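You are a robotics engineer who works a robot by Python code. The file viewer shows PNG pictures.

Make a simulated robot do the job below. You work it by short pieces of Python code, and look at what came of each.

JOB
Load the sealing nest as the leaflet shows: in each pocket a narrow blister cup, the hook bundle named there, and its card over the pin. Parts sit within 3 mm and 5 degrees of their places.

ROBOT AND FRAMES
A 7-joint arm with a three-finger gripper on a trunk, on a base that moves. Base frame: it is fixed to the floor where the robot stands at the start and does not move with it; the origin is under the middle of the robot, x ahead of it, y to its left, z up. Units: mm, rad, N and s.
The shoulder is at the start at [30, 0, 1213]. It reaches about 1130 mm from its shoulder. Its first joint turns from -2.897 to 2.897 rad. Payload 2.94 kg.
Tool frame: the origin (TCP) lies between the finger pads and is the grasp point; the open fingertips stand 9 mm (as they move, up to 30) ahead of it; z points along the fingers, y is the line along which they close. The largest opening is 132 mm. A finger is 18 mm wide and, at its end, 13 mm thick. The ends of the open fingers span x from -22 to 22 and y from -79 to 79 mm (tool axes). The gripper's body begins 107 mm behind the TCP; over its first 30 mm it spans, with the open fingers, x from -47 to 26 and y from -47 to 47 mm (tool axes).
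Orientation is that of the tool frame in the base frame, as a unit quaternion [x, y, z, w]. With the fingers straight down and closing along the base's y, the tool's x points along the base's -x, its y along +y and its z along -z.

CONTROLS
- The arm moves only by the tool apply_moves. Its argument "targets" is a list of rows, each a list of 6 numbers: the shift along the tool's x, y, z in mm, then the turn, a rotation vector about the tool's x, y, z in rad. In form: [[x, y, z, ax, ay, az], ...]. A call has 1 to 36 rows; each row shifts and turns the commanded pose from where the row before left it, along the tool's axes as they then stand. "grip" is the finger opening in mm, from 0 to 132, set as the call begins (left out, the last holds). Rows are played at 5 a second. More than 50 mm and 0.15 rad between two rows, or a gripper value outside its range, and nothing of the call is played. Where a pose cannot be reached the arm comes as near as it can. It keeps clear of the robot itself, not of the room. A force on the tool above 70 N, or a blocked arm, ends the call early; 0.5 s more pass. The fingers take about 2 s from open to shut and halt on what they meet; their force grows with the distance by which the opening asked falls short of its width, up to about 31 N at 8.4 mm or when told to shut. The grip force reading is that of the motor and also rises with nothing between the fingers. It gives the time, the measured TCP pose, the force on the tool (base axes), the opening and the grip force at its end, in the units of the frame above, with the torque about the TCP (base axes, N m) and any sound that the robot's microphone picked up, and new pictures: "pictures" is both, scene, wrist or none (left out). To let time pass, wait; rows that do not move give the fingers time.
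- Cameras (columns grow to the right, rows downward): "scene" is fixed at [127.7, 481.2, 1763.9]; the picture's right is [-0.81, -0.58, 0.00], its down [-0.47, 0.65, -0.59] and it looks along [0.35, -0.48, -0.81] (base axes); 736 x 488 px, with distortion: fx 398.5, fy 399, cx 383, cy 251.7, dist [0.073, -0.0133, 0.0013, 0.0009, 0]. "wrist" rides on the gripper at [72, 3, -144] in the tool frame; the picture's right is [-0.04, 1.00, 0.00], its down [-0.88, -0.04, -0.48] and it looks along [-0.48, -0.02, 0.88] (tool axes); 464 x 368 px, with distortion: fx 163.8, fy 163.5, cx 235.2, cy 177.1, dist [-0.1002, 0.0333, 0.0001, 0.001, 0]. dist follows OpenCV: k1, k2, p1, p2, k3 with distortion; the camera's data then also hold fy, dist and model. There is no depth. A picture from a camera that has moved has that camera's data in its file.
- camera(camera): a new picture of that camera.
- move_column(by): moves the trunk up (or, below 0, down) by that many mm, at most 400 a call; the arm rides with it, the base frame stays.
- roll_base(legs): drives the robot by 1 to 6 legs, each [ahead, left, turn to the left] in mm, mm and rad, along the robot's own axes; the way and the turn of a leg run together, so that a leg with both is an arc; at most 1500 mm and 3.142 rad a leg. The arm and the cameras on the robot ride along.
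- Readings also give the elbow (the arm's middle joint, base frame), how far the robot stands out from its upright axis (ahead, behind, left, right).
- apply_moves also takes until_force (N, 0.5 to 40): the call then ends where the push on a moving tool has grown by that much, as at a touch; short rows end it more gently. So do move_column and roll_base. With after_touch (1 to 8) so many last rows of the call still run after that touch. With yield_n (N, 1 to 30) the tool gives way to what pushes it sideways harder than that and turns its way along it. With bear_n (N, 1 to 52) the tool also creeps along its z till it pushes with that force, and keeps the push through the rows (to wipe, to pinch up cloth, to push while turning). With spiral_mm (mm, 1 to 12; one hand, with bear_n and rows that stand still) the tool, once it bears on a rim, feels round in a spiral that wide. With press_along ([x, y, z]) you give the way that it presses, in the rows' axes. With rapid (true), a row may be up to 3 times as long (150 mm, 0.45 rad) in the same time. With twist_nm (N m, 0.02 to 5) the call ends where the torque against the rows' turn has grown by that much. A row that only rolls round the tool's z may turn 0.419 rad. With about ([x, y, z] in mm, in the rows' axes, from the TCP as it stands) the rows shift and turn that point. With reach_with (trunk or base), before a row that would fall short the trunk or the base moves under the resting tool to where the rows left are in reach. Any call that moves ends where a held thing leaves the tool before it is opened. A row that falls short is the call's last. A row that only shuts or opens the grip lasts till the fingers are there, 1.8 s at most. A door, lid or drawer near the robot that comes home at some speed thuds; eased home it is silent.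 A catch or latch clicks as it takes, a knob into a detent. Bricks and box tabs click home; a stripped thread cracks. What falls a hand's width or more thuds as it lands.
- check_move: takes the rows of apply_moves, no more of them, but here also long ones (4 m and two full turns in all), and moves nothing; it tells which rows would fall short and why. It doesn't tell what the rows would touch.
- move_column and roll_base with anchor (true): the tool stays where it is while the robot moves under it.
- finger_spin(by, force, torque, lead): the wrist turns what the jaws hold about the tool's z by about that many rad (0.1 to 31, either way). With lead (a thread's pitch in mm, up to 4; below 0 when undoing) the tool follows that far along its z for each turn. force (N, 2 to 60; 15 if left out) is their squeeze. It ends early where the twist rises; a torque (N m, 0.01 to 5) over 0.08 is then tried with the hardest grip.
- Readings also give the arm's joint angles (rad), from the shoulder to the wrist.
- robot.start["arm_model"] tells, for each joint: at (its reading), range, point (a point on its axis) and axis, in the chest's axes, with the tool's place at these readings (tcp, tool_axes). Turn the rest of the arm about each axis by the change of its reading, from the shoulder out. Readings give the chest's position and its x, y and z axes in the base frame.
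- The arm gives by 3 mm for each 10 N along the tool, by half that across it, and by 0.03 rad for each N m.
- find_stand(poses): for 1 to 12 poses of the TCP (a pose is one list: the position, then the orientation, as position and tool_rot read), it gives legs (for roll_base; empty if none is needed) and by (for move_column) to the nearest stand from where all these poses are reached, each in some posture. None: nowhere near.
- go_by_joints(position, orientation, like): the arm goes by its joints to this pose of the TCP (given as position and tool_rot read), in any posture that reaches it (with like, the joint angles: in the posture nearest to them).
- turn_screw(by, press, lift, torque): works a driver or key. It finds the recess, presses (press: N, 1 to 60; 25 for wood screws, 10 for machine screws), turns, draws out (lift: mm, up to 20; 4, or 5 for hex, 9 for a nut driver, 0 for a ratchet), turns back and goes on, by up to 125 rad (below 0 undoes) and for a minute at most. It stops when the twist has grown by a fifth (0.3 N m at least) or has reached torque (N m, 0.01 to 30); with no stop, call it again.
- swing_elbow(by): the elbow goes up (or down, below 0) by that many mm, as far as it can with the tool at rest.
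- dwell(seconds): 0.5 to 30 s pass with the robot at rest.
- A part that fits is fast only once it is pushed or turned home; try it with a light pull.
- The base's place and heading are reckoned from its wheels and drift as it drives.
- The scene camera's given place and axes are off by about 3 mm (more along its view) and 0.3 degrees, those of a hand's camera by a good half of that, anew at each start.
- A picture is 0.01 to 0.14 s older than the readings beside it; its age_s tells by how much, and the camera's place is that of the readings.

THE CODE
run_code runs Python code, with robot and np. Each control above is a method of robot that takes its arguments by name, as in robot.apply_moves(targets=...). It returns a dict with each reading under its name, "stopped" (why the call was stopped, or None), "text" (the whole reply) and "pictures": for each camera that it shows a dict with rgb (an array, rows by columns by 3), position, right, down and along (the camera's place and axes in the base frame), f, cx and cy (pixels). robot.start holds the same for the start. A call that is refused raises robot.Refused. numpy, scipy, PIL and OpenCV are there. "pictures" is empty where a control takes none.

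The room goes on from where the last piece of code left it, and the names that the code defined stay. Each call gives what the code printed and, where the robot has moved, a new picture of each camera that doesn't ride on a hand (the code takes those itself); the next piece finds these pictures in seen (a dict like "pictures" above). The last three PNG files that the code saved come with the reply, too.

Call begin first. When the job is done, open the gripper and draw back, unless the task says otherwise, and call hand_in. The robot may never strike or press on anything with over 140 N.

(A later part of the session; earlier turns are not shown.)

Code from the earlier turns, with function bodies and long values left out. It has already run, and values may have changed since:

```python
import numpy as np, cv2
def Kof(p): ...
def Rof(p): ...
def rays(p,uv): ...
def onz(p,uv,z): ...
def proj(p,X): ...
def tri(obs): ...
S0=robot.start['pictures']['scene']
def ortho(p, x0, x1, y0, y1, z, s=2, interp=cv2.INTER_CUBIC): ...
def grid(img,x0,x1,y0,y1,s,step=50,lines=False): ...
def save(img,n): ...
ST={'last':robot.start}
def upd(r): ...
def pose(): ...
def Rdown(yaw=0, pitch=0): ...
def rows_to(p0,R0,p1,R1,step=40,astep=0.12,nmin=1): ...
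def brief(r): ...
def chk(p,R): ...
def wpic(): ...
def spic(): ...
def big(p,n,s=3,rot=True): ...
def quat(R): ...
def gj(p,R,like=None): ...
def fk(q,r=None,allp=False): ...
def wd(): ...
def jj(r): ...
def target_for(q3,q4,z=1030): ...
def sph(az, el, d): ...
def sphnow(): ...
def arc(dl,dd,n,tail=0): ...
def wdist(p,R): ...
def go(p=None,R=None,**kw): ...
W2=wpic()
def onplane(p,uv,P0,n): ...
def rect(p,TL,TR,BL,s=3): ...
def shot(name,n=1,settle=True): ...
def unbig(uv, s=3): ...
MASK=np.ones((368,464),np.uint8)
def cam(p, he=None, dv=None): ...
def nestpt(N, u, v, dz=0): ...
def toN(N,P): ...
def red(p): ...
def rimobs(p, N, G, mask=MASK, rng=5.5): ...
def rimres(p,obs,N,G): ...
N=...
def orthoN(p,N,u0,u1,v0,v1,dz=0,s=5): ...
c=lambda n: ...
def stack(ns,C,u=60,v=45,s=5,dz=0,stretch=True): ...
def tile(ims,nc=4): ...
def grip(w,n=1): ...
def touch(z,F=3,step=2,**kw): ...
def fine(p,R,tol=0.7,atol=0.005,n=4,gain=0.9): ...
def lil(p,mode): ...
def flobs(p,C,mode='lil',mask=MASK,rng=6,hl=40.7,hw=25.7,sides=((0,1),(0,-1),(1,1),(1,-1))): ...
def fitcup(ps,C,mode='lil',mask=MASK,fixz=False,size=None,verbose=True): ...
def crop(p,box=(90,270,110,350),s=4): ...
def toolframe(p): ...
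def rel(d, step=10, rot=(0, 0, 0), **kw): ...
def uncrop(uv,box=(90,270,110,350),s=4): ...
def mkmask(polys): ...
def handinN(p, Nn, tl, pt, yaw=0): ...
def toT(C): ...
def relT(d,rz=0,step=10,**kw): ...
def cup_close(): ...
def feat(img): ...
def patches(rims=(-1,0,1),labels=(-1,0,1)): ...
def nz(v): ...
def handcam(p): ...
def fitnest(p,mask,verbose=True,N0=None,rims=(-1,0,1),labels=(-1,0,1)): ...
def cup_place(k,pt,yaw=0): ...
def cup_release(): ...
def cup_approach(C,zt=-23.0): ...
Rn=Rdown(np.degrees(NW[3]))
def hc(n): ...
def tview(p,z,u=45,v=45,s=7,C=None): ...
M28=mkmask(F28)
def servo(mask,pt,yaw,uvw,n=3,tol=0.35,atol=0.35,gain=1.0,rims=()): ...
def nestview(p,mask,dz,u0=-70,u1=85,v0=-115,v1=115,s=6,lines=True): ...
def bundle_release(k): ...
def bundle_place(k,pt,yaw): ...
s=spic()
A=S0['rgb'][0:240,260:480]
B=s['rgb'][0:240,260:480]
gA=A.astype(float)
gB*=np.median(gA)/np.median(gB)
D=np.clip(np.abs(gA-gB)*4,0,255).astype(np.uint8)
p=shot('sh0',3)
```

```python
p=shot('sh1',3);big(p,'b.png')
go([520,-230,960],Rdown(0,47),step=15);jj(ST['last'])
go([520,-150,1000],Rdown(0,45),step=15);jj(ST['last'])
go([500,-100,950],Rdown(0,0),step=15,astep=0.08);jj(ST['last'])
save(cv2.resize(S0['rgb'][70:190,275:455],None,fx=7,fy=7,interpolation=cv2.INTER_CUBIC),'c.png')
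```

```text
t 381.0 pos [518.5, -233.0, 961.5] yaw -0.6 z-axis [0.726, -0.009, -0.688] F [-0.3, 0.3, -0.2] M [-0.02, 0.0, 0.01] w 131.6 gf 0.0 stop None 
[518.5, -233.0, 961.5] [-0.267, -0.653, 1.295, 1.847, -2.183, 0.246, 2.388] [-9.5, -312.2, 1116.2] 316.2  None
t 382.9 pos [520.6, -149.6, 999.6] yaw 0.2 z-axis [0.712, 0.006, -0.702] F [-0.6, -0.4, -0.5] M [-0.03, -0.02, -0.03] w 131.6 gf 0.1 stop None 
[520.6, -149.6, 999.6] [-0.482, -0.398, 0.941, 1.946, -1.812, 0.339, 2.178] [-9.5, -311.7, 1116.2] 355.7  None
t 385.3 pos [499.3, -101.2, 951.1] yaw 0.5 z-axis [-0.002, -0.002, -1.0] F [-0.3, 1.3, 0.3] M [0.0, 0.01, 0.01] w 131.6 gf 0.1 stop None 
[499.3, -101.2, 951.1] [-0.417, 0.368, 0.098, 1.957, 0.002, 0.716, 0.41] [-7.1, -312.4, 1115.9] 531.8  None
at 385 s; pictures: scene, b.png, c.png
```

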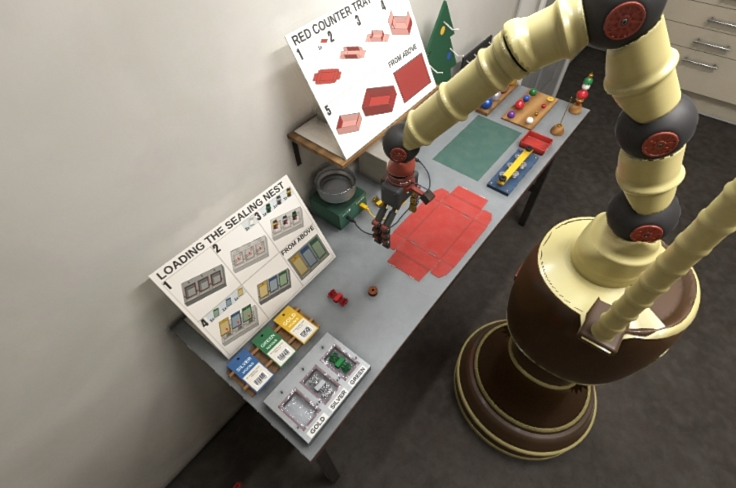

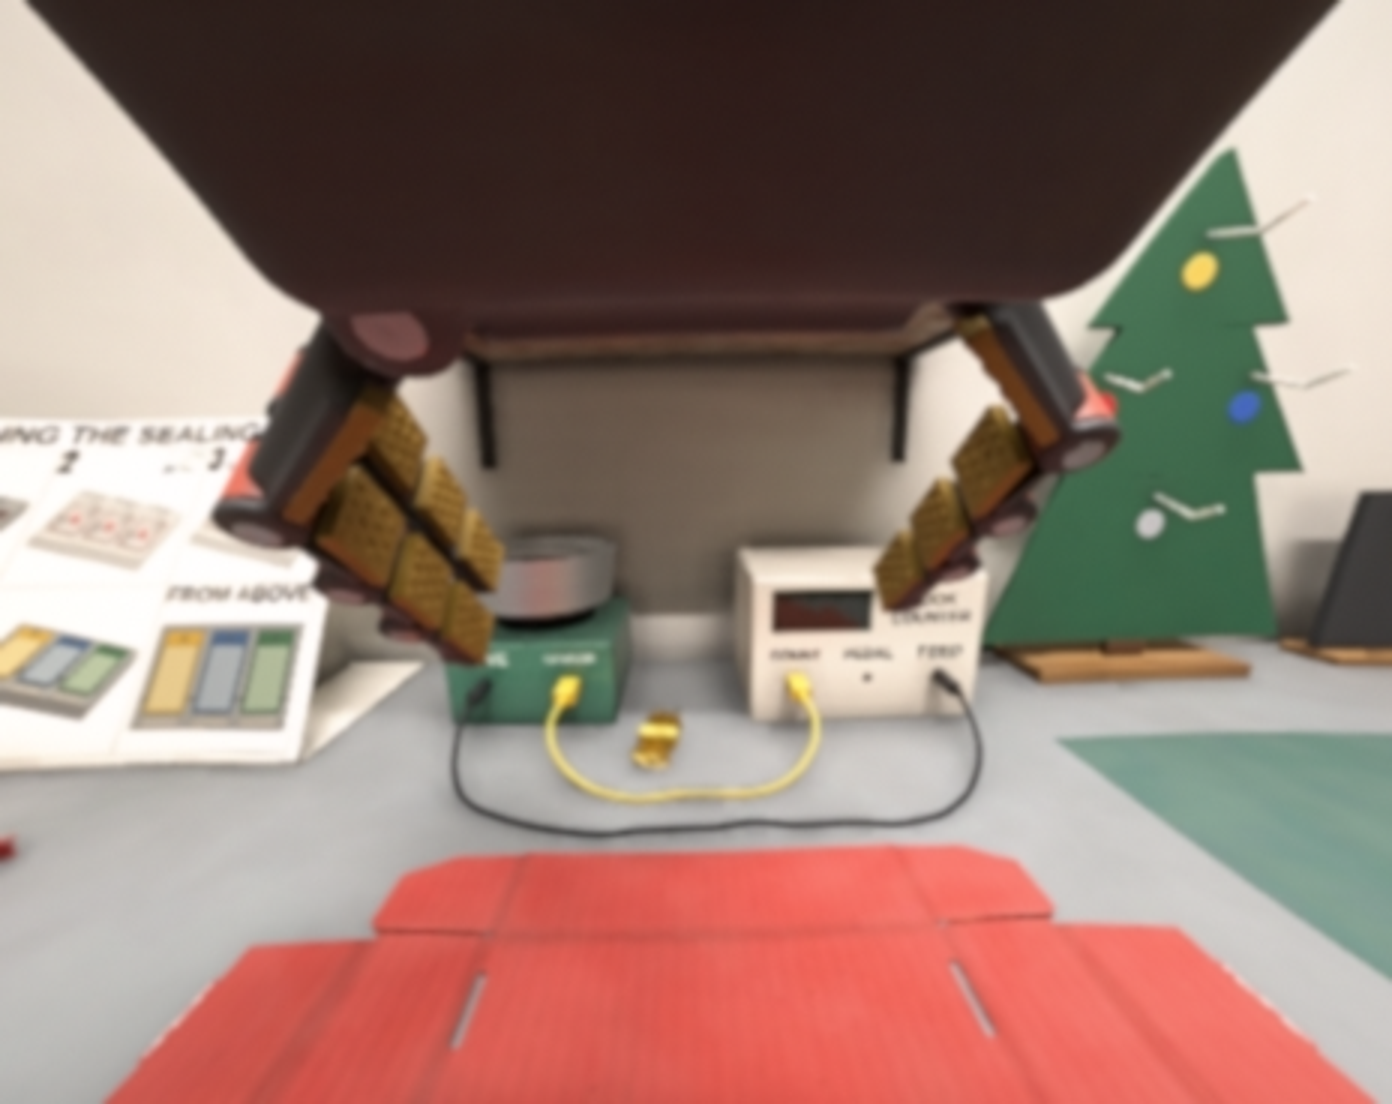

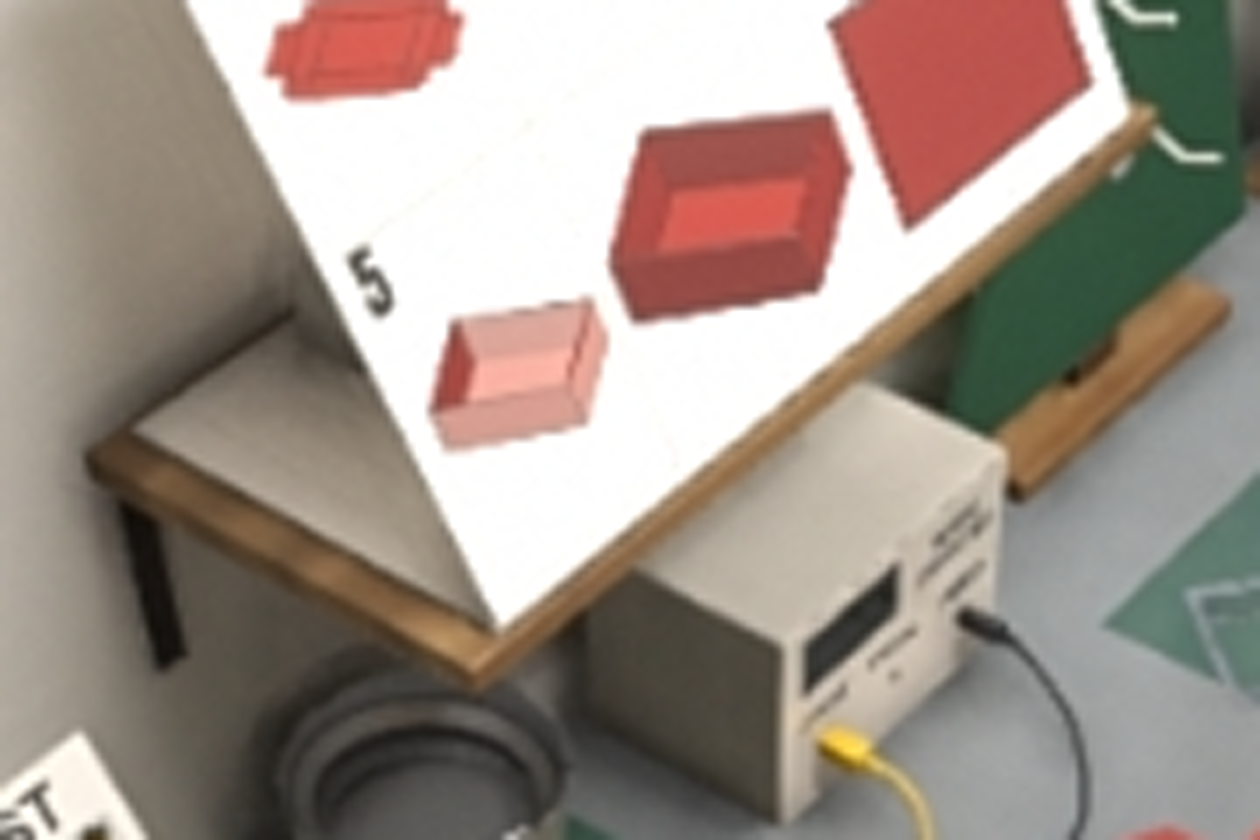

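```python
sc=lambda u,v:(275+(u+.5)/7-.5,70+(v+.5)/7-.5)
print('FL top',tri([(S0,sc(470,668)),(hc('sh0'),unbig((585,402))[0])]))
print('FL bot',tri([(S0,sc(478,688)),(hc('sh0'),unbig((588,421))[0])]))
print('FR top',tri([(S0,sc(1153,107)),(hc('sh0'),unbig((1338,380))[0])]))
W2c=cam(W2)
print('band',tri([(hc('sh0'),unbig((856,789))[0]),(hc('sh1'),unbig((659,731))[0]),(S0,(380.2,202.5))]))
print('plug',tri([(hc('sh0'),unbig((772,750))[0]),(hc('sh1'),unbig((568,688))[0])]))
print('plug2',tri([(hc('sh0'),unbig((975,740))[0]),(hc('sh1'),unbig((797,684))[0])]))
print('feeder FR bottom',tri([(hc('sh0'),unbig((804,776))[0]),(hc('sh1'),unbig((615,721))[0])]))
print('counter FL bottom',tri([(hc('sh0'),unbig((929,769))[0]),(hc('sh1'),unbig((757,719))[0])]))
print('bowl right top',tri([(hc('sh0'),unbig((795,610))[0]),(hc('sh1'),unbig((616,545))[0])]))
o=ortho(W2c,600,800,-420,-180,745,s=4);save(grid(o,600,800,-420,-180,4,20),'a.png')
```

```text
FL top (array([ 673.55,  -96.39, 1066.87]), [[-0.1, 0.3], [-0.3, 0.3]])
FL bot (array([ 672.32,  -97.89, 1056.18]), [[-0.2, 0.5], [-0.5, 0.5]])
FR top (array([ 657.75, -549.67, 1067.87]), [[-0.6, 0.1], [-2.3, 0.5]])
band (array([ 694.09, -289.34,  754.49]), [[-0.5, -0.6], [0.9, -0.6], [-0.3, -0.9]])
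plug (array([ 720.29, -220.93,  780.79]), [[0.1, -0.1], [-0.1, 0.1]])
plug2 (array([ 714.56, -400.16,  780.83]), [[0.1, -0.2], [-0.2, 0.3]])
feeder FR bottom (array([ 730.73, -253.92,  743.62]), [[-0.2, 0.4], [0.2, -0.4]])
counter FL bottom (array([ 729.47, -371.39,  741.99]), [[-0.1, 0.2], [0.1, -0.2]])
bowl right top (array([ 797.09, -255.43,  879.59]), [[-0.1, 0.2], [0.1, -0.2]])
at 385 s; pictures: a.png
```

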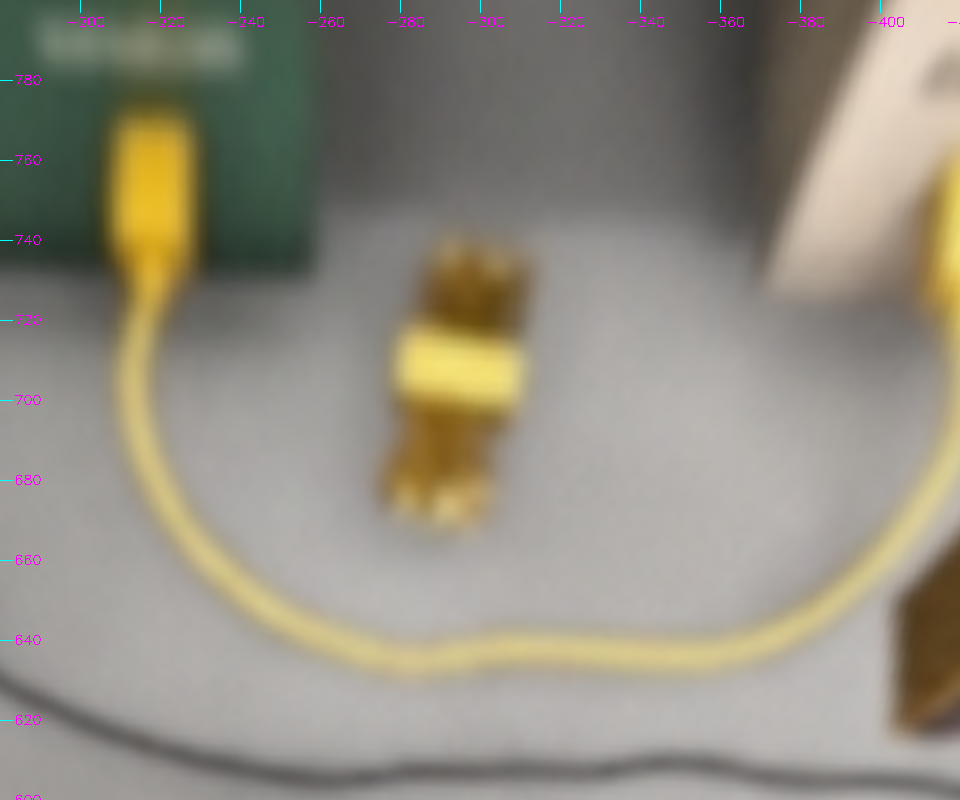

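```python
def shelfgap(p=None,R=None):
    if p is None: p,R=pose()
    out=[]
    for d,rad in((266.5,42),(230,40),(195,40)):
        w=np.array(p)-R[:,2]*d;ex=673+(w[1]+97)*0.035
        dz=max(0,1050-w[2],w[2]-1070);out.append(np.hypot(ex-w[0],dz)-rad)
    return min(out)
Rt=Rdown(-9,18)
go([520,-265,850],Rdown(-9,10),grip=42,step=30);jj(ST['last'])
go([580,-274,805],Rt,step=15);jj(ST['last'])
tgt=np.array([655,-286,802]);print(shelfgap(tgt,Rt))
go(tgt,Rt,step=5,until_force=4);jj(ST['last']);print(shelfgap())
p=shot('go1',3);save(crop(p),'a.png')
o=ortho(hc('go1'),630,770,-370,-220,752,s=6);save(grid(o,630,770,-370,-220,6,10),'b.png')
```

```text
t 387.7 pos [518.6, -265.7, 851.4] yaw -9.3 z-axis [0.171, -0.03, -0.985] F [0.4, -0.4, 0.9] M [0.03, 0.0, -0.01] w 42.4 gf 0.0 stop None 
[518.6, -265.7, 851.4] [-0.126, 0.365, 0.257, 2.087, -0.195, 0.267, 0.473] [-7.5, -313.9, 1106.7] 454.7  None
t 389.4 pos [579.7, -271.6, 802.5] yaw -8.8 z-axis [0.3, -0.045, -0.953] F [-0.4, 0.4, 0.9] M [0.02, 0.0, 0.0] w 42.4 gf 0.0 stop None 
[579.7, -271.6, 802.5] [-0.11, 0.365, 0.527, 1.848, -0.672, 0.122, 0.922] [-7.0, -314.1, 1106.7] 481.8  None
47.03762033281417
t 393.2 pos [655.6, -286.9, 802.7] yaw -9.3 z-axis [0.313, -0.049, -0.949] F [0.1, 0.0, 0.0] M [-0.01, -0.02, 0.01] w 42.4 gf 0.1 stop None 
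[655.6, -286.9, 802.7] [-0.07, 0.583, 0.29, 1.782, -0.396, 0.18, 0.613] [-6.2, -314.6, 1108.1] 552.9  None
48.06169280756316
at 394 s; pictures: scene, a.png, b.png
```

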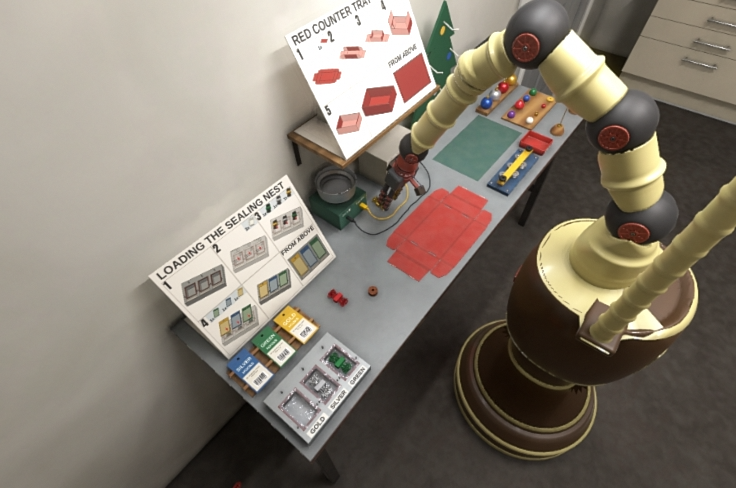

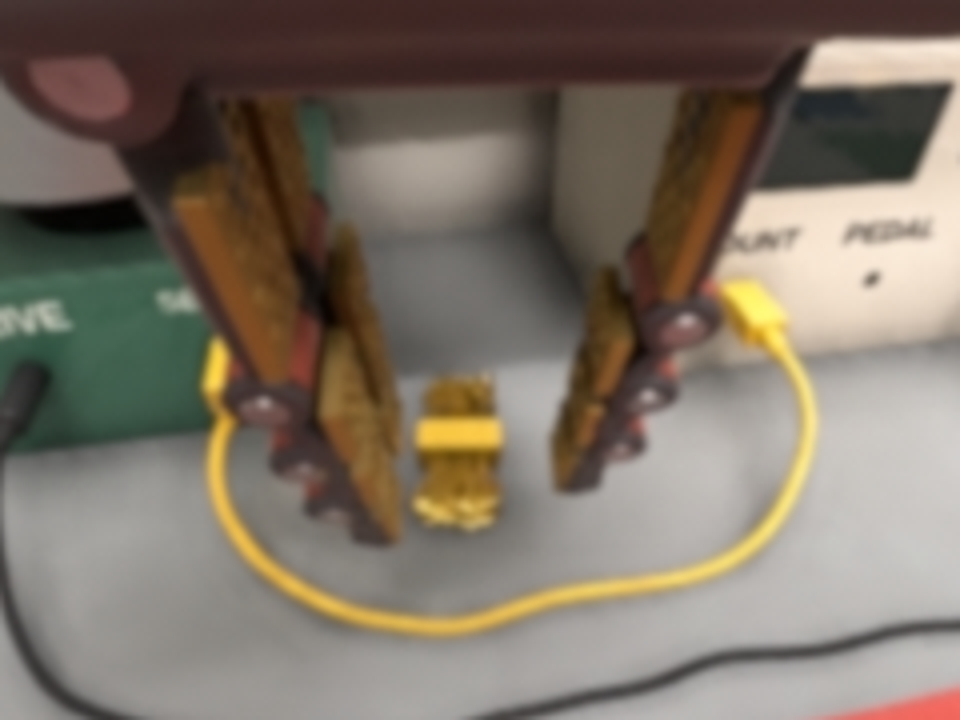

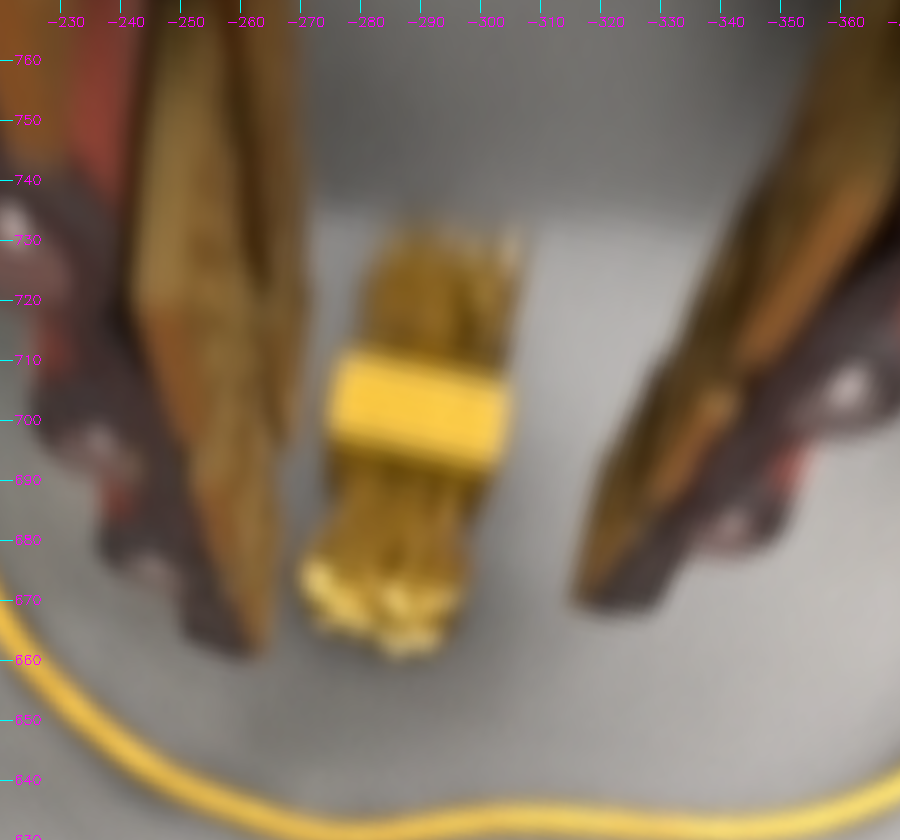

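```python
r=upd(robot.move_column(by=-60,anchor=True));brief(r);jj(r)
Rt=Rdown(-10.5,18)
tip=np.array([702,-290.3,746.3]);tg=tip-30*Rt[:,2];print(tg,shelfgap(tg,Rt))
pre=tg-17*Rt[:,2];print(pre,shelfgap(pre,Rt))
r=go(pre,Rt,step=4,until_force=3);jj(r);print(shelfgap())
p=shot('go2',3);save(crop(p),'a.png')
o=ortho(hc('go2'),630,770,-370,-220,752,s=6);save(grid(o,630,770,-370,-220,6,10),'b.png')
print(p['tcp']+47*p['R'][:,2])
```

```text
t 395.4 pos [655.3, -288.5, 803.7] yaw -9.3 z-axis [0.313, -0.049, -0.949] F [0.1, 0.3, 0.0] M [0.0, 0.03, 0.04] w 42.4 gf 0.1 stop None 
[655.3, -288.5, 803.7] [-0.072, 0.492, 0.267, 1.803, -0.267, 0.271, 0.48] [-6.8, -314.4, 1052.7] 550.6  None
[ 692.88 -288.61  774.83] 17.044976647950726
[ 687.72 -287.65  791.  ] 18.362135551029667
t 397.8 pos [689.9, -286.5, 789.6] yaw -10.2 z-axis [0.306, -0.057, -0.95] F [0.4, -0.2, 0.5] M [0.0, 0.0, -0.01] w 42.4 gf 0.1 stop None 
[689.9, -286.5, 789.6] [-0.072, 0.574, 0.25, 1.703, -0.257, 0.311, 0.483] [-6.3, -314.3, 1052.8] 585.7  None
17.081953723891182
[ 704.2  -289.1   744.87]
at 398 s; pictures: scene, a.png, b.png
```

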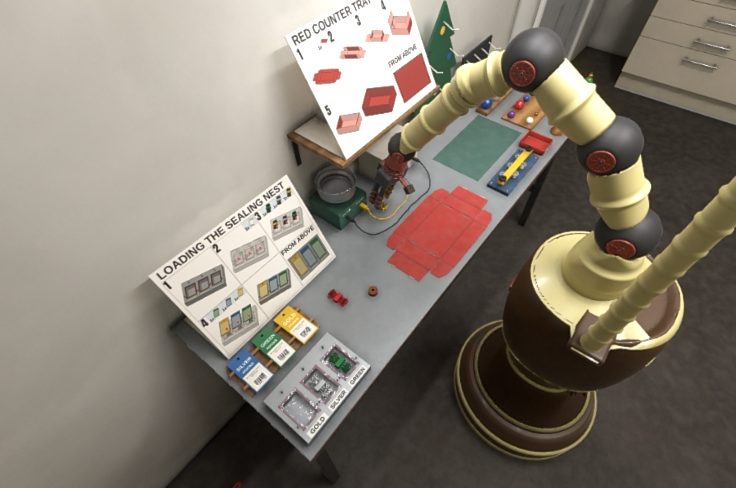

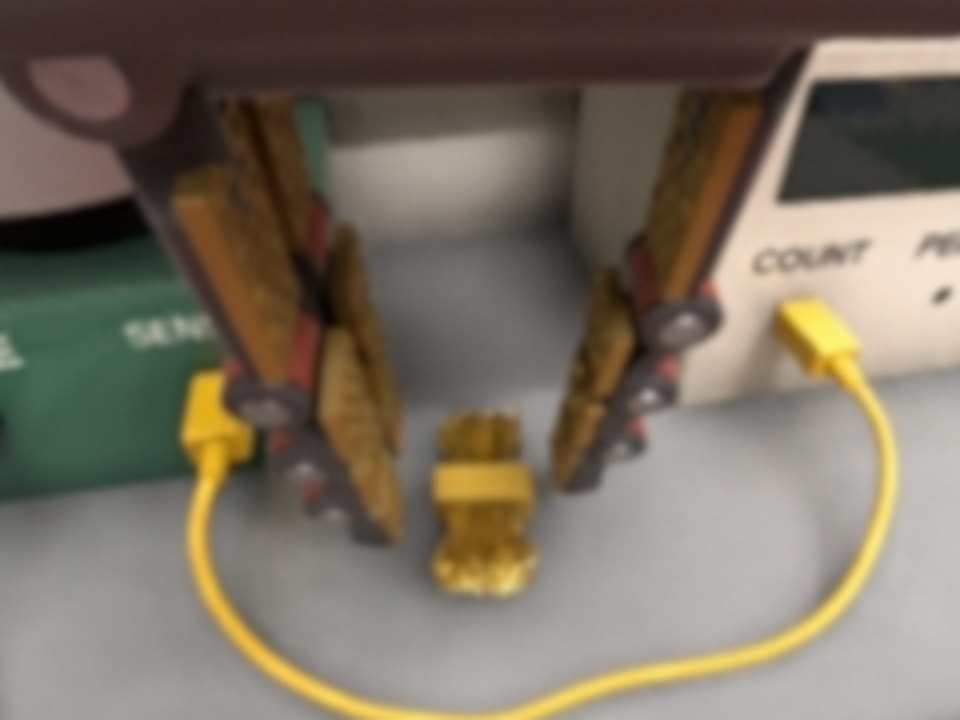

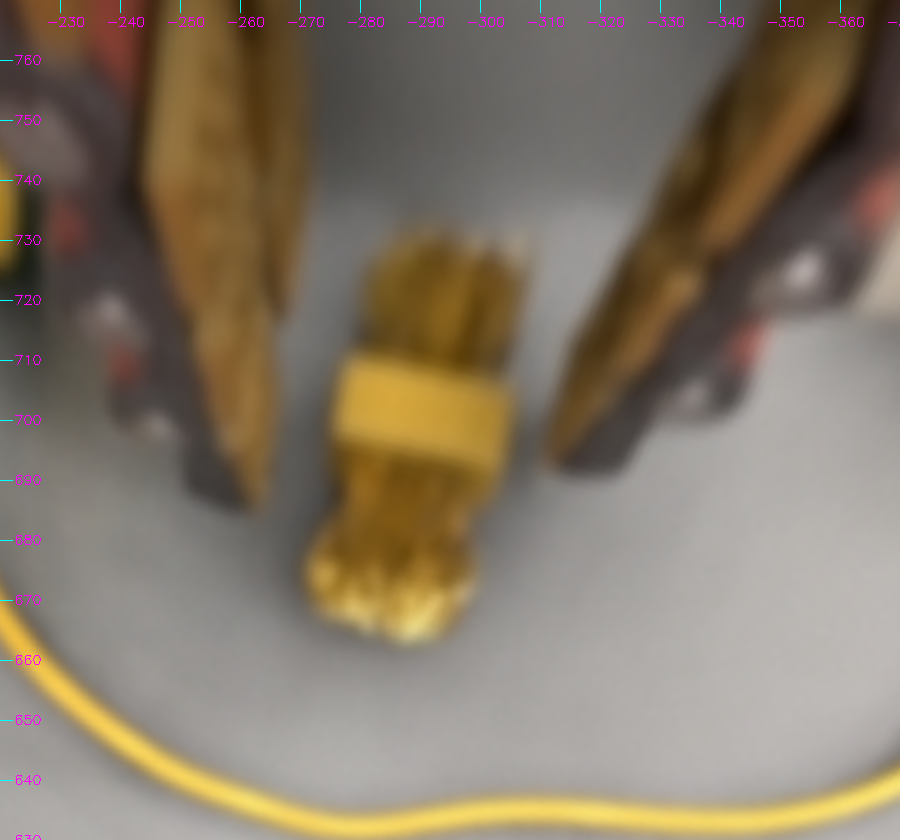

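```python
r=rel([3.2,-2.0,-14.6],step=2,until_force=2.5);print(shelfgap(),pose()[0]+30*pose()[1][:,2])
if r['stopped']: rel([0,0,1.5])
p=shot('t',2);a=crop(p,(150,260,170,290),6)
grip(34,2);r=grip(26,3)
p=shot('t',2);b=crop(p,(150,260,170,290),6)
if r['grip_force']>5 and r['width']>27:
    rel([-8,1.5,18],step=3)
p=shot('t',2);save(np.hstack([a,b,crop(p,(150,260,170,290),6)]),'a.png');print(shelfgap())
```

```text
t 400.6 pos [689.5, -288.4, 774.6] yaw -10.2 z-axis [0.308, -0.055, -0.95] F [0.4, -0.6, 0.9] M [0.01, 0.03, -0.03] w 42.4 gf 0.2 stop stopped in row 8: the force on the tool changed by as much as was asked; the commanded pose now lies on the row's line, as far along as the tool got 
21.558003776067075 [ 698.75 -290.06  746.11]
t 401.2 pos [690.5, -288.7, 777.0] yaw -10.2 z-axis [0.308, -0.055, -0.95] F [0.3, -0.4, -0.7] M [0.0, -0.03, 0.0] w 42.4 gf 0.0 stop None 
t 402.7 pos [690.7, -288.5, 777.0] yaw -10.2 z-axis [0.306, -0.057, -0.95] F [0.6, -0.9, 0.4] M [0.04, 0.01, 0.0] w 34.7 gf 0.0 stop None 
t 404.1 pos [690.9, -288.2, 777.2] yaw -10.1 z-axis [0.304, -0.057, -0.951] F [0.0, -0.4, 2.1] M [-0.02, 0.05, 0.01] w 30.1 gf 11.8 stop None 
t 406.4 pos [682.2, -286.3, 793.8] yaw -10.2 z-axis [0.304, -0.057, -0.951] F [0.3, -0.3, -0.2] M [0.02, 0.03, -0.03] w 30.1 gf 11.4 stop None 
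23.86481414830004
at 407 s; pictures: scene
```

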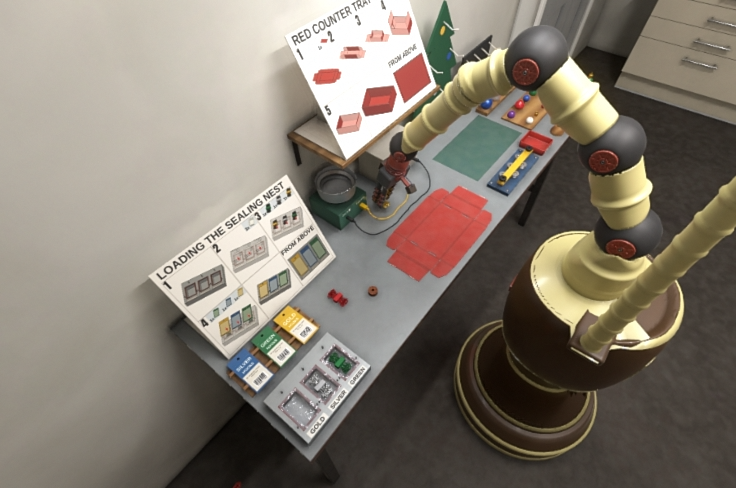

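View /workdir/runs/start0/a.png

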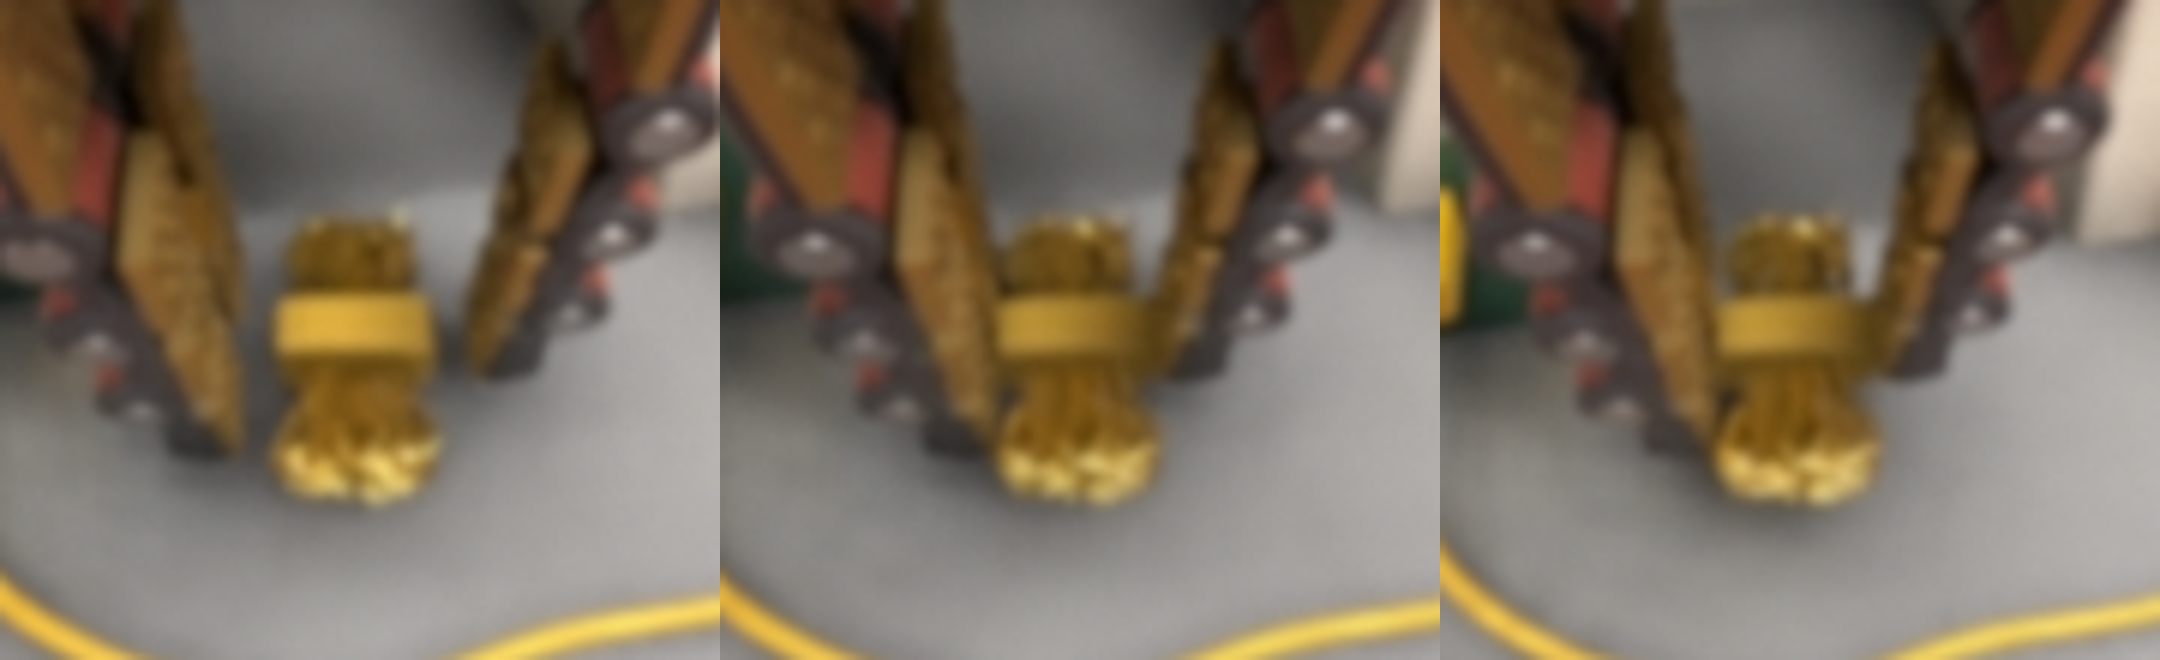

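```python
rel([-20,4,12],step=5)
rel([-70,12,10],step=10);jj(ST['last'])
Rp=Rdown(15,18)
go([575,-150,825],Rdown(5,18),step=20);jj(ST['last'])
go([580,-40,820],Rp,step=20);jj(ST['last'])
go([580,-40,790],Rp,step=8)
p=shot('t',2);save(crop(p),'a.png')
```

```text
t 408.4 pos [663.4, -282.1, 806.6] yaw -10.2 z-axis [0.304, -0.057, -0.951] F [-1.5, 0.2, -0.5] M [0.0, 0.0, 0.0] w 30.1 gf 12.1 stop None 
t 410.4 pos [593.9, -270.7, 816.7] yaw -10.1 z-axis [0.304, -0.057, -0.951] F [0.1, -0.3, -0.7] M [0.0, 0.0, -0.02] w 30.1 gf 11.6 stop None 
[593.9, -270.7, 816.7] [-0.119, 0.344, 0.347, 1.922, -0.401, 0.243, 0.674] [-8.4, -313.2, 1053.4] 494.4  None
t 412.4 pos [575.8, -151.3, 826.4] yaw 4.7 z-axis [0.305, 0.026, -0.952] F [-0.1, -0.2, -0.3] M [0.02, 0.0, 0.0] w 30.1 gf 12.0 stop None 
[575.8, -151.3, 826.4] [-0.316, 0.342, 0.319, 1.93, -0.286, 0.251, 0.503] [-8.5, -312.7, 1053.4] 497.4  None
t 414.1 pos [581.0, -37.8, 817.4] yaw 15.1 z-axis [0.299, 0.078, -0.951] F [-0.1, 0.5, 0.0] M [0.01, 0.0, -0.01] w 30.1 gf 11.9 stop None 
[581.0, -37.8, 817.4] [-0.487, 0.433, 0.3, 1.81, -0.25, 0.295, 0.454] [-6.5, -311.8, 1052.4] 541.8  None
t 415.5 pos [578.3, -39.3, 790.1] yaw 14.9 z-axis [0.298, 0.083, -0.951] F [0.3, -0.1, -0.3] M [-0.01, -0.02, 0.01] w 30.1 gf 12.5 stop None
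at 416 s; pictures: scene, a.png
```

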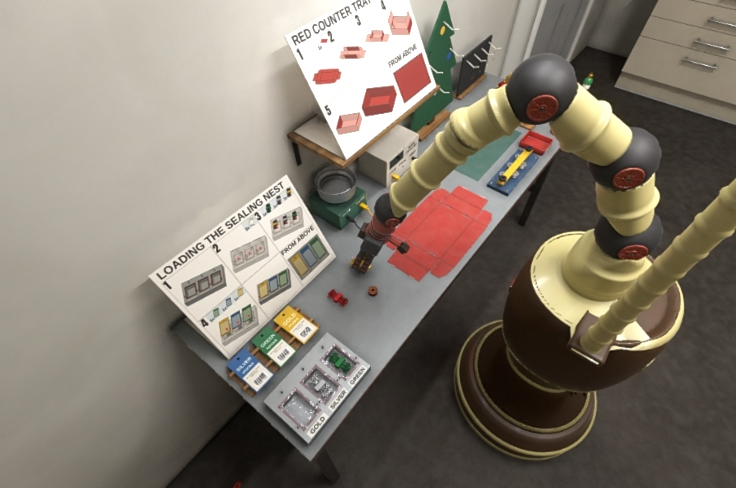

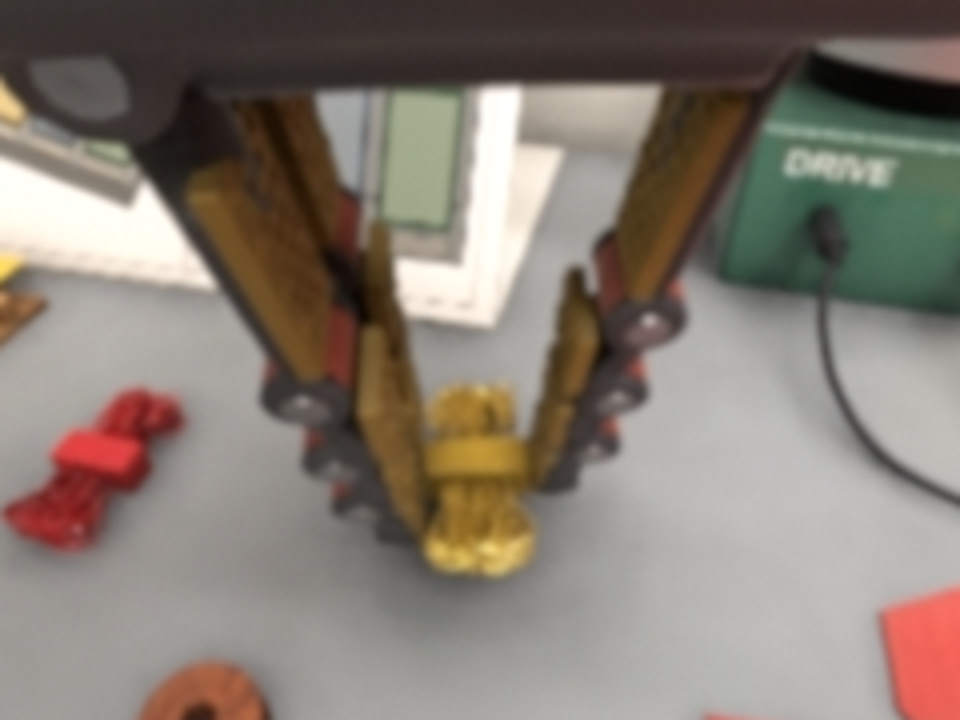

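```python
r=rel([0,0,-17],step=2,until_force=2.2)
rel([0,0,0.7]);grip(46,3)
tipc=pose()[0]+30*pose()[1][:,2];print(tipc)
rel([-6,-1.5,30],step=6)
go([tipc[0]+1.5,tipc[1]+.4,812],Rdown(15),step=10,astep=0.06)
go([tipc[0]+1.5,tipc[1]+.4,792],Rdown(15),step=10)
p=shot('t',3);save(tview(p,752-p['tcp'][2]),'a.png');print(p['tcp'],shelfgap())
```

```text
t 418.4 pos [578.7, -40.2, 777.4] yaw 14.9 z-axis [0.298, 0.083, -0.951] F [-0.4, 0.1, -0.2] M [0.03, 0.03, 0.0] w 30.1 gf 11.6 stop stopped in row 9: the force on the tool changed by as much as was asked; the commanded pose now lies on the row's line, as far along as the tool got 
t 419.1 pos [577.6, -39.9, 777.2] yaw 14.9 z-axis [0.298, 0.083, -0.951] F [0.3, -0.4, -0.3] M [0.01, -0.03, 0.0] w 30.1 gf 12.2 stop None 
t 420.2 pos [577.9, -39.6, 777.2] yaw 14.9 z-axis [0.298, 0.081, -0.951] F [-0.5, -0.3, 0.1] M [-0.02, -0.03, -0.02] w 45.7 gf 0.0 stop None 
[586.85 -37.17 748.67]
t 421.9 pos [572.4, -42.6, 807.9] yaw 14.9 z-axis [0.298, 0.081, -0.951] F [-0.4, -0.4, -0.5] M [-0.01, 0.03, -0.02] w 45.7 gf 0.1 stop None 
t 423.4 pos [589.3, -36.9, 813.5] yaw 14.9 z-axis [-0.001, 0.004, -1.0] F [0.1, -0.7, 0.3] M [-0.02, -0.05, 0.01] w 45.7 gf 0.1 stop None 
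t 424.5 pos [587.7, -36.1, 789.9] yaw 14.9 z-axis [0.003, -0.006, -1.0] F [-0.4, 0.5, 0.3] M [-0.02, 0.02, -0.01] w 45.7 gf 0.0 stop None 
[587.8 -36.  789.9] 46.64972449416928
at 425 s; pictures: scene, a.png
```

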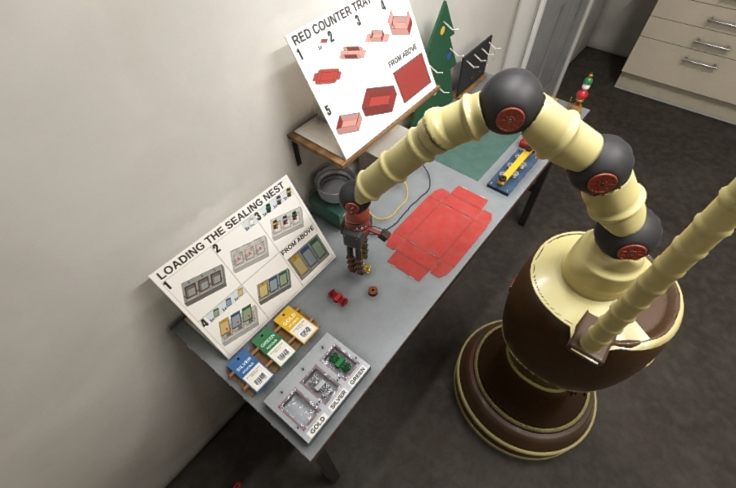

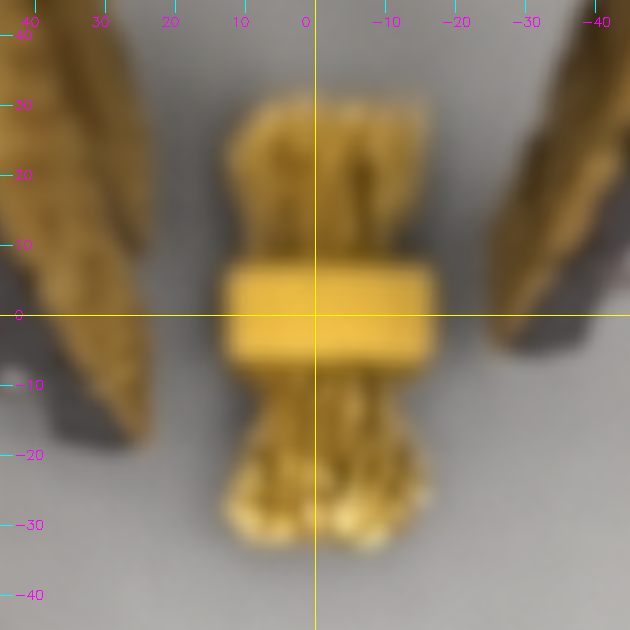

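```python
relT([0,-1.3,0])
r=relT([0,0,774.5-790],step=3,until_force=3);assert not r['stopped']
p=shot('t',3);zb=752-p['tcp'][2];a=tview(p,zb);print(p['tcp'])
grip(34,2);r=grip(27,3);assert r['grip_force']>4
rel([0,0,40],step=6)
p=shot('t',3);b=tview(p,zb)
go([520,-80,860],Rdown(10),step=25)
go([470,-230,880],Rdown(0),step=30)
r=upd(robot.roll_base(legs=[[8,310,0]]));print(r['text'])
p=shot('t',3);save(np.hstack([a,b,tview(p,zb)]),'a.png')
```

```text
t 426.1 pos [587.6, -37.2, 790.1] yaw 14.9 z-axis [0.005, -0.005, -1.0] F [0.3, 0.4, 0.1] M [0.02, 0.02, 0.03] w 45.7 gf 0.0 stop None 
t 427.8 pos [588.2, -37.1, 775.0] yaw 14.9 z-axis [0.003, -0.006, -1.0] F [-0.3, -1.2, -0.1] M [0.0, -0.05, 0.02] w 45.7 gf 0.0 stop None 
[588.  -37.1 775.3]
t 429.3 pos [588.1, -36.9, 775.4] yaw 14.9 z-axis [0.003, -0.006, -1.0] F [0.5, 0.0, 0.7] M [-0.03, 0.0, 0.01] w 34.5 gf 0.0 stop None 
t 430.5 pos [588.1, -37.4, 775.8] yaw 15.1 z-axis [0.001, -0.008, -1.0] F [0.7, -0.2, 0.5] M [0.02, -0.02, 0.01] w 30.0 gf 9.2 stop None 
t 432.4 pos [586.2, -37.2, 816.2] yaw 15.1 z-axis [0.001, -0.008, -1.0] F [0.7, 0.1, 0.6] M [-0.02, 0.07, 0.0] w 30.0 gf 9.0 stop None 
t 434.1 pos [520.5, -79.9, 858.9] yaw 10.0 z-axis [0.003, 0.01, -1.0] F [-0.1, -0.1, -0.5] M [-0.03, -0.03, 0.03] w 30.0 gf 8.8 stop None 
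t 435.8 pos [471.7, -230.8, 881.1] yaw 0.0 z-axis [-0.002, -0.002, -1.0] F [0.1, -0.5, -0.6] M [0.02, 0.02, 0.05] w 30.0 gf 8.4 stop None 
clock: 438.2
position: [475.8, 77.9, 881.4]
tool_rot: [-0.004, 1.0, -0.002, -0.001]
contact_force: [-0.3, 0.0, -0.2]
moment: [0.03, -0.03, -0.03]
width: 30.0
grip_force: 8.6
joint angles: [-0.182, 0.169, 0.29, 2.03, -0.005, 0.651, 0.188]
elbow: [195.8, 26.0, 1455.7]
trunk travel left (down, up): [-117.0, 423.0]
robot x, y, heading: [-6.8, -12.4, 0.011]
stands out: [543.0, 270.0, 277.0, 270.0]
chest position: [-2.8, -7.5, 1052.8]
chest axes: [[1.0, 0.009, -0.0038], [-0.009, 1.0, -0.0018], [0.0038, 0.0019, 1.0]]
stops so far: 2
at 439 s; pictures: scene, a.png
```

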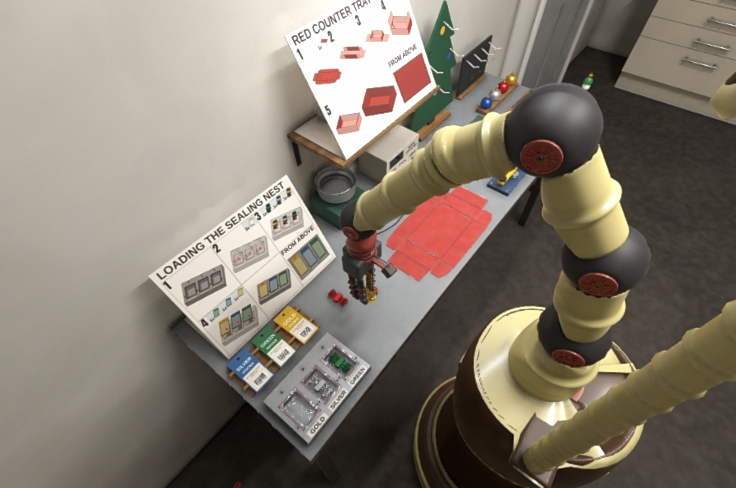

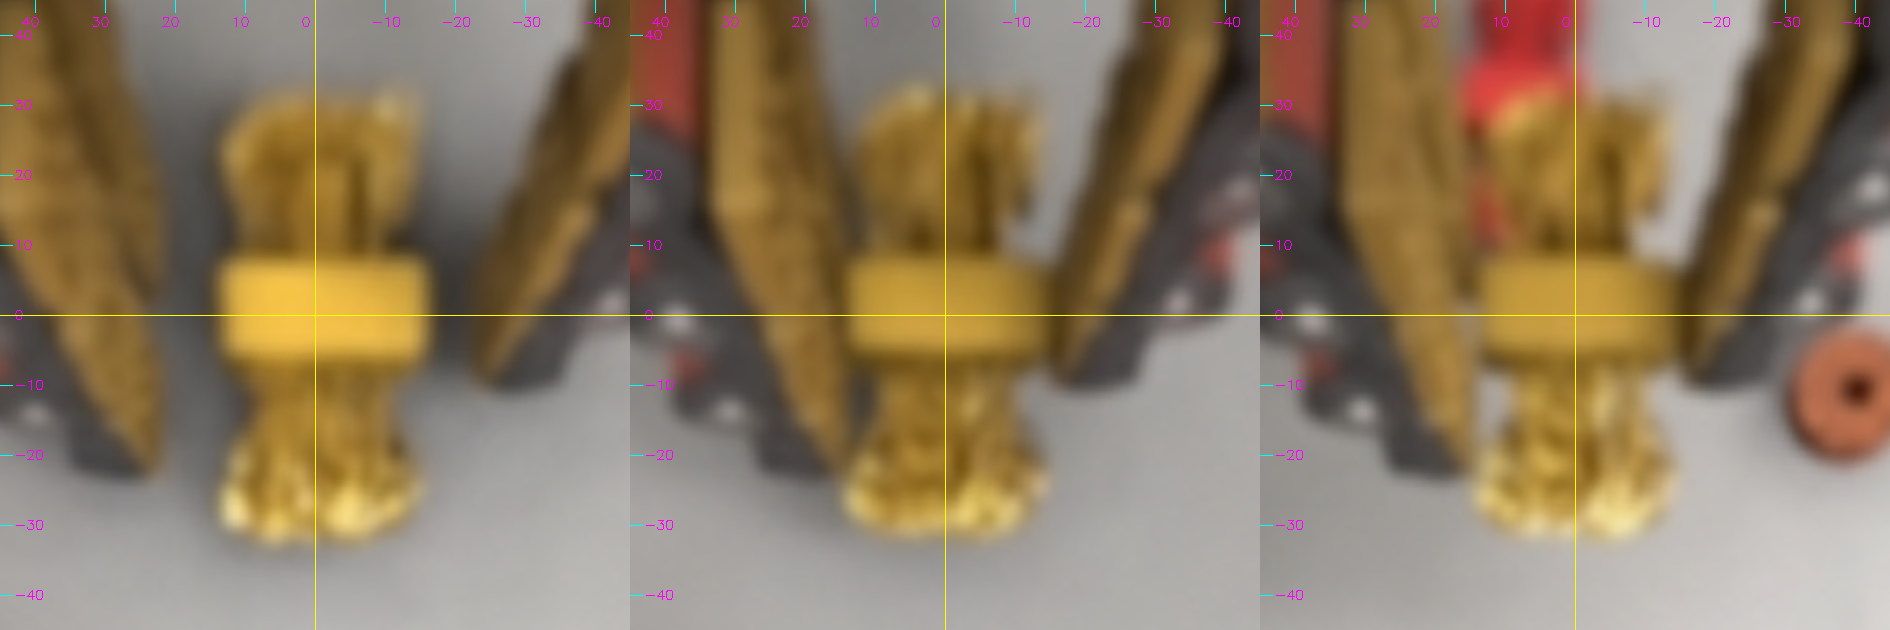

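```python
pt=[1.0,-0.6,zb]
t=nestpt(N,0,0);go([t[0],t[1],835],Rn,step=30)
p=shot('t',2);Nn,tl=fitnest(p,M28,N0=N,rims=());NW=Nn.copy();Rn=Rdown(np.degrees(NW[3]))
def bundle_place(k,pt,yaw):
    t=nestpt(NW,-pt[0],k*71.7+.5);go([t[0],t[1],835],Rn,step=30)
    go([t[0],t[1],815],Rn,step=10)
    p,L=servo(M28,pt,yaw,[0,k*71.7,37.5+pt[2]],n=4,tol=0.55,atol=0.6)
    a=tview(p,pt[2])
    r=rel([0,0,-9],step=1.5,until_force=2.2)
    p=shot('t',2);Nn,tl=fitnest(p,M28,rims=());print(handinN(p,Nn,tl,pt,yaw),ST['last'].get('mean force'));save(np.hstack([a,tview(p,pt[2])]),'b.png')
bundle_place(1,pt,0)
```

```text
t 440.8 pos [446.9, 309.2, 834.2] yaw -1.9 z-axis [-0.002, -0.006, -1.0] F [0.3, -0.6, -0.4] M [0.02, 0.0, -0.02] w 30.0 gf 9.1 stop None 
nest [441.82 307.79 768.17] yaw -1.32 tilt [-0.17  0.01] patches 6 0 score 0.86
t 442.3 pos [441.9, 380.7, 836.3] yaw -1.5 z-axis [0.004, 0.002, -1.0] F [0.1, -0.2, -0.3] M [0.01, 0.0, 0.02] w 30.0 gf 9.0 stop None 
t 443.2 pos [444.2, 378.7, 812.6] yaw -1.0 z-axis [0.002, -0.0, -1.0] F [0.2, 0.1, -0.2] M [0.01, 0.01, 0.0] w 30.0 gf 8.5 stop None 
nest [441.9  308.68 766.36] yaw -1.39 tilt [0.05 0.03] patches 6 0 score 0.90
   at [ 1.65 69.47 23.15] yaw 0.35
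nest [440.73 309.56 767.66] yaw -1.40 tilt [-0.31  0.04] patches 6 0 score 0.92
   at [ 0.15 71.88 14.04] yaw -0.09
t 446.5 pos [441.2, 379.7, 799.6] yaw -1.5 z-axis [0.002, -0.0, -1.0] F [0.3, 0.4, 0.8] M [0.01, 0.0, -0.02] w 30.0 gf 8.7 stop stopped in row 6: the force on the tool changed by as much as was asked; the commanded pose now lies on the row's line, as far along as the tool got 
nest [440.15 308.29 767.17] yaw -1.37 tilt [-0.22  0.03] patches 6 0 score 0.91
(array([ 0.4 , 70.75,  9.13]), np.float64(-0.12371305074401422)) [0.05, -0.24, 0.37]
at 447 s; pictures: scene, b.png
```

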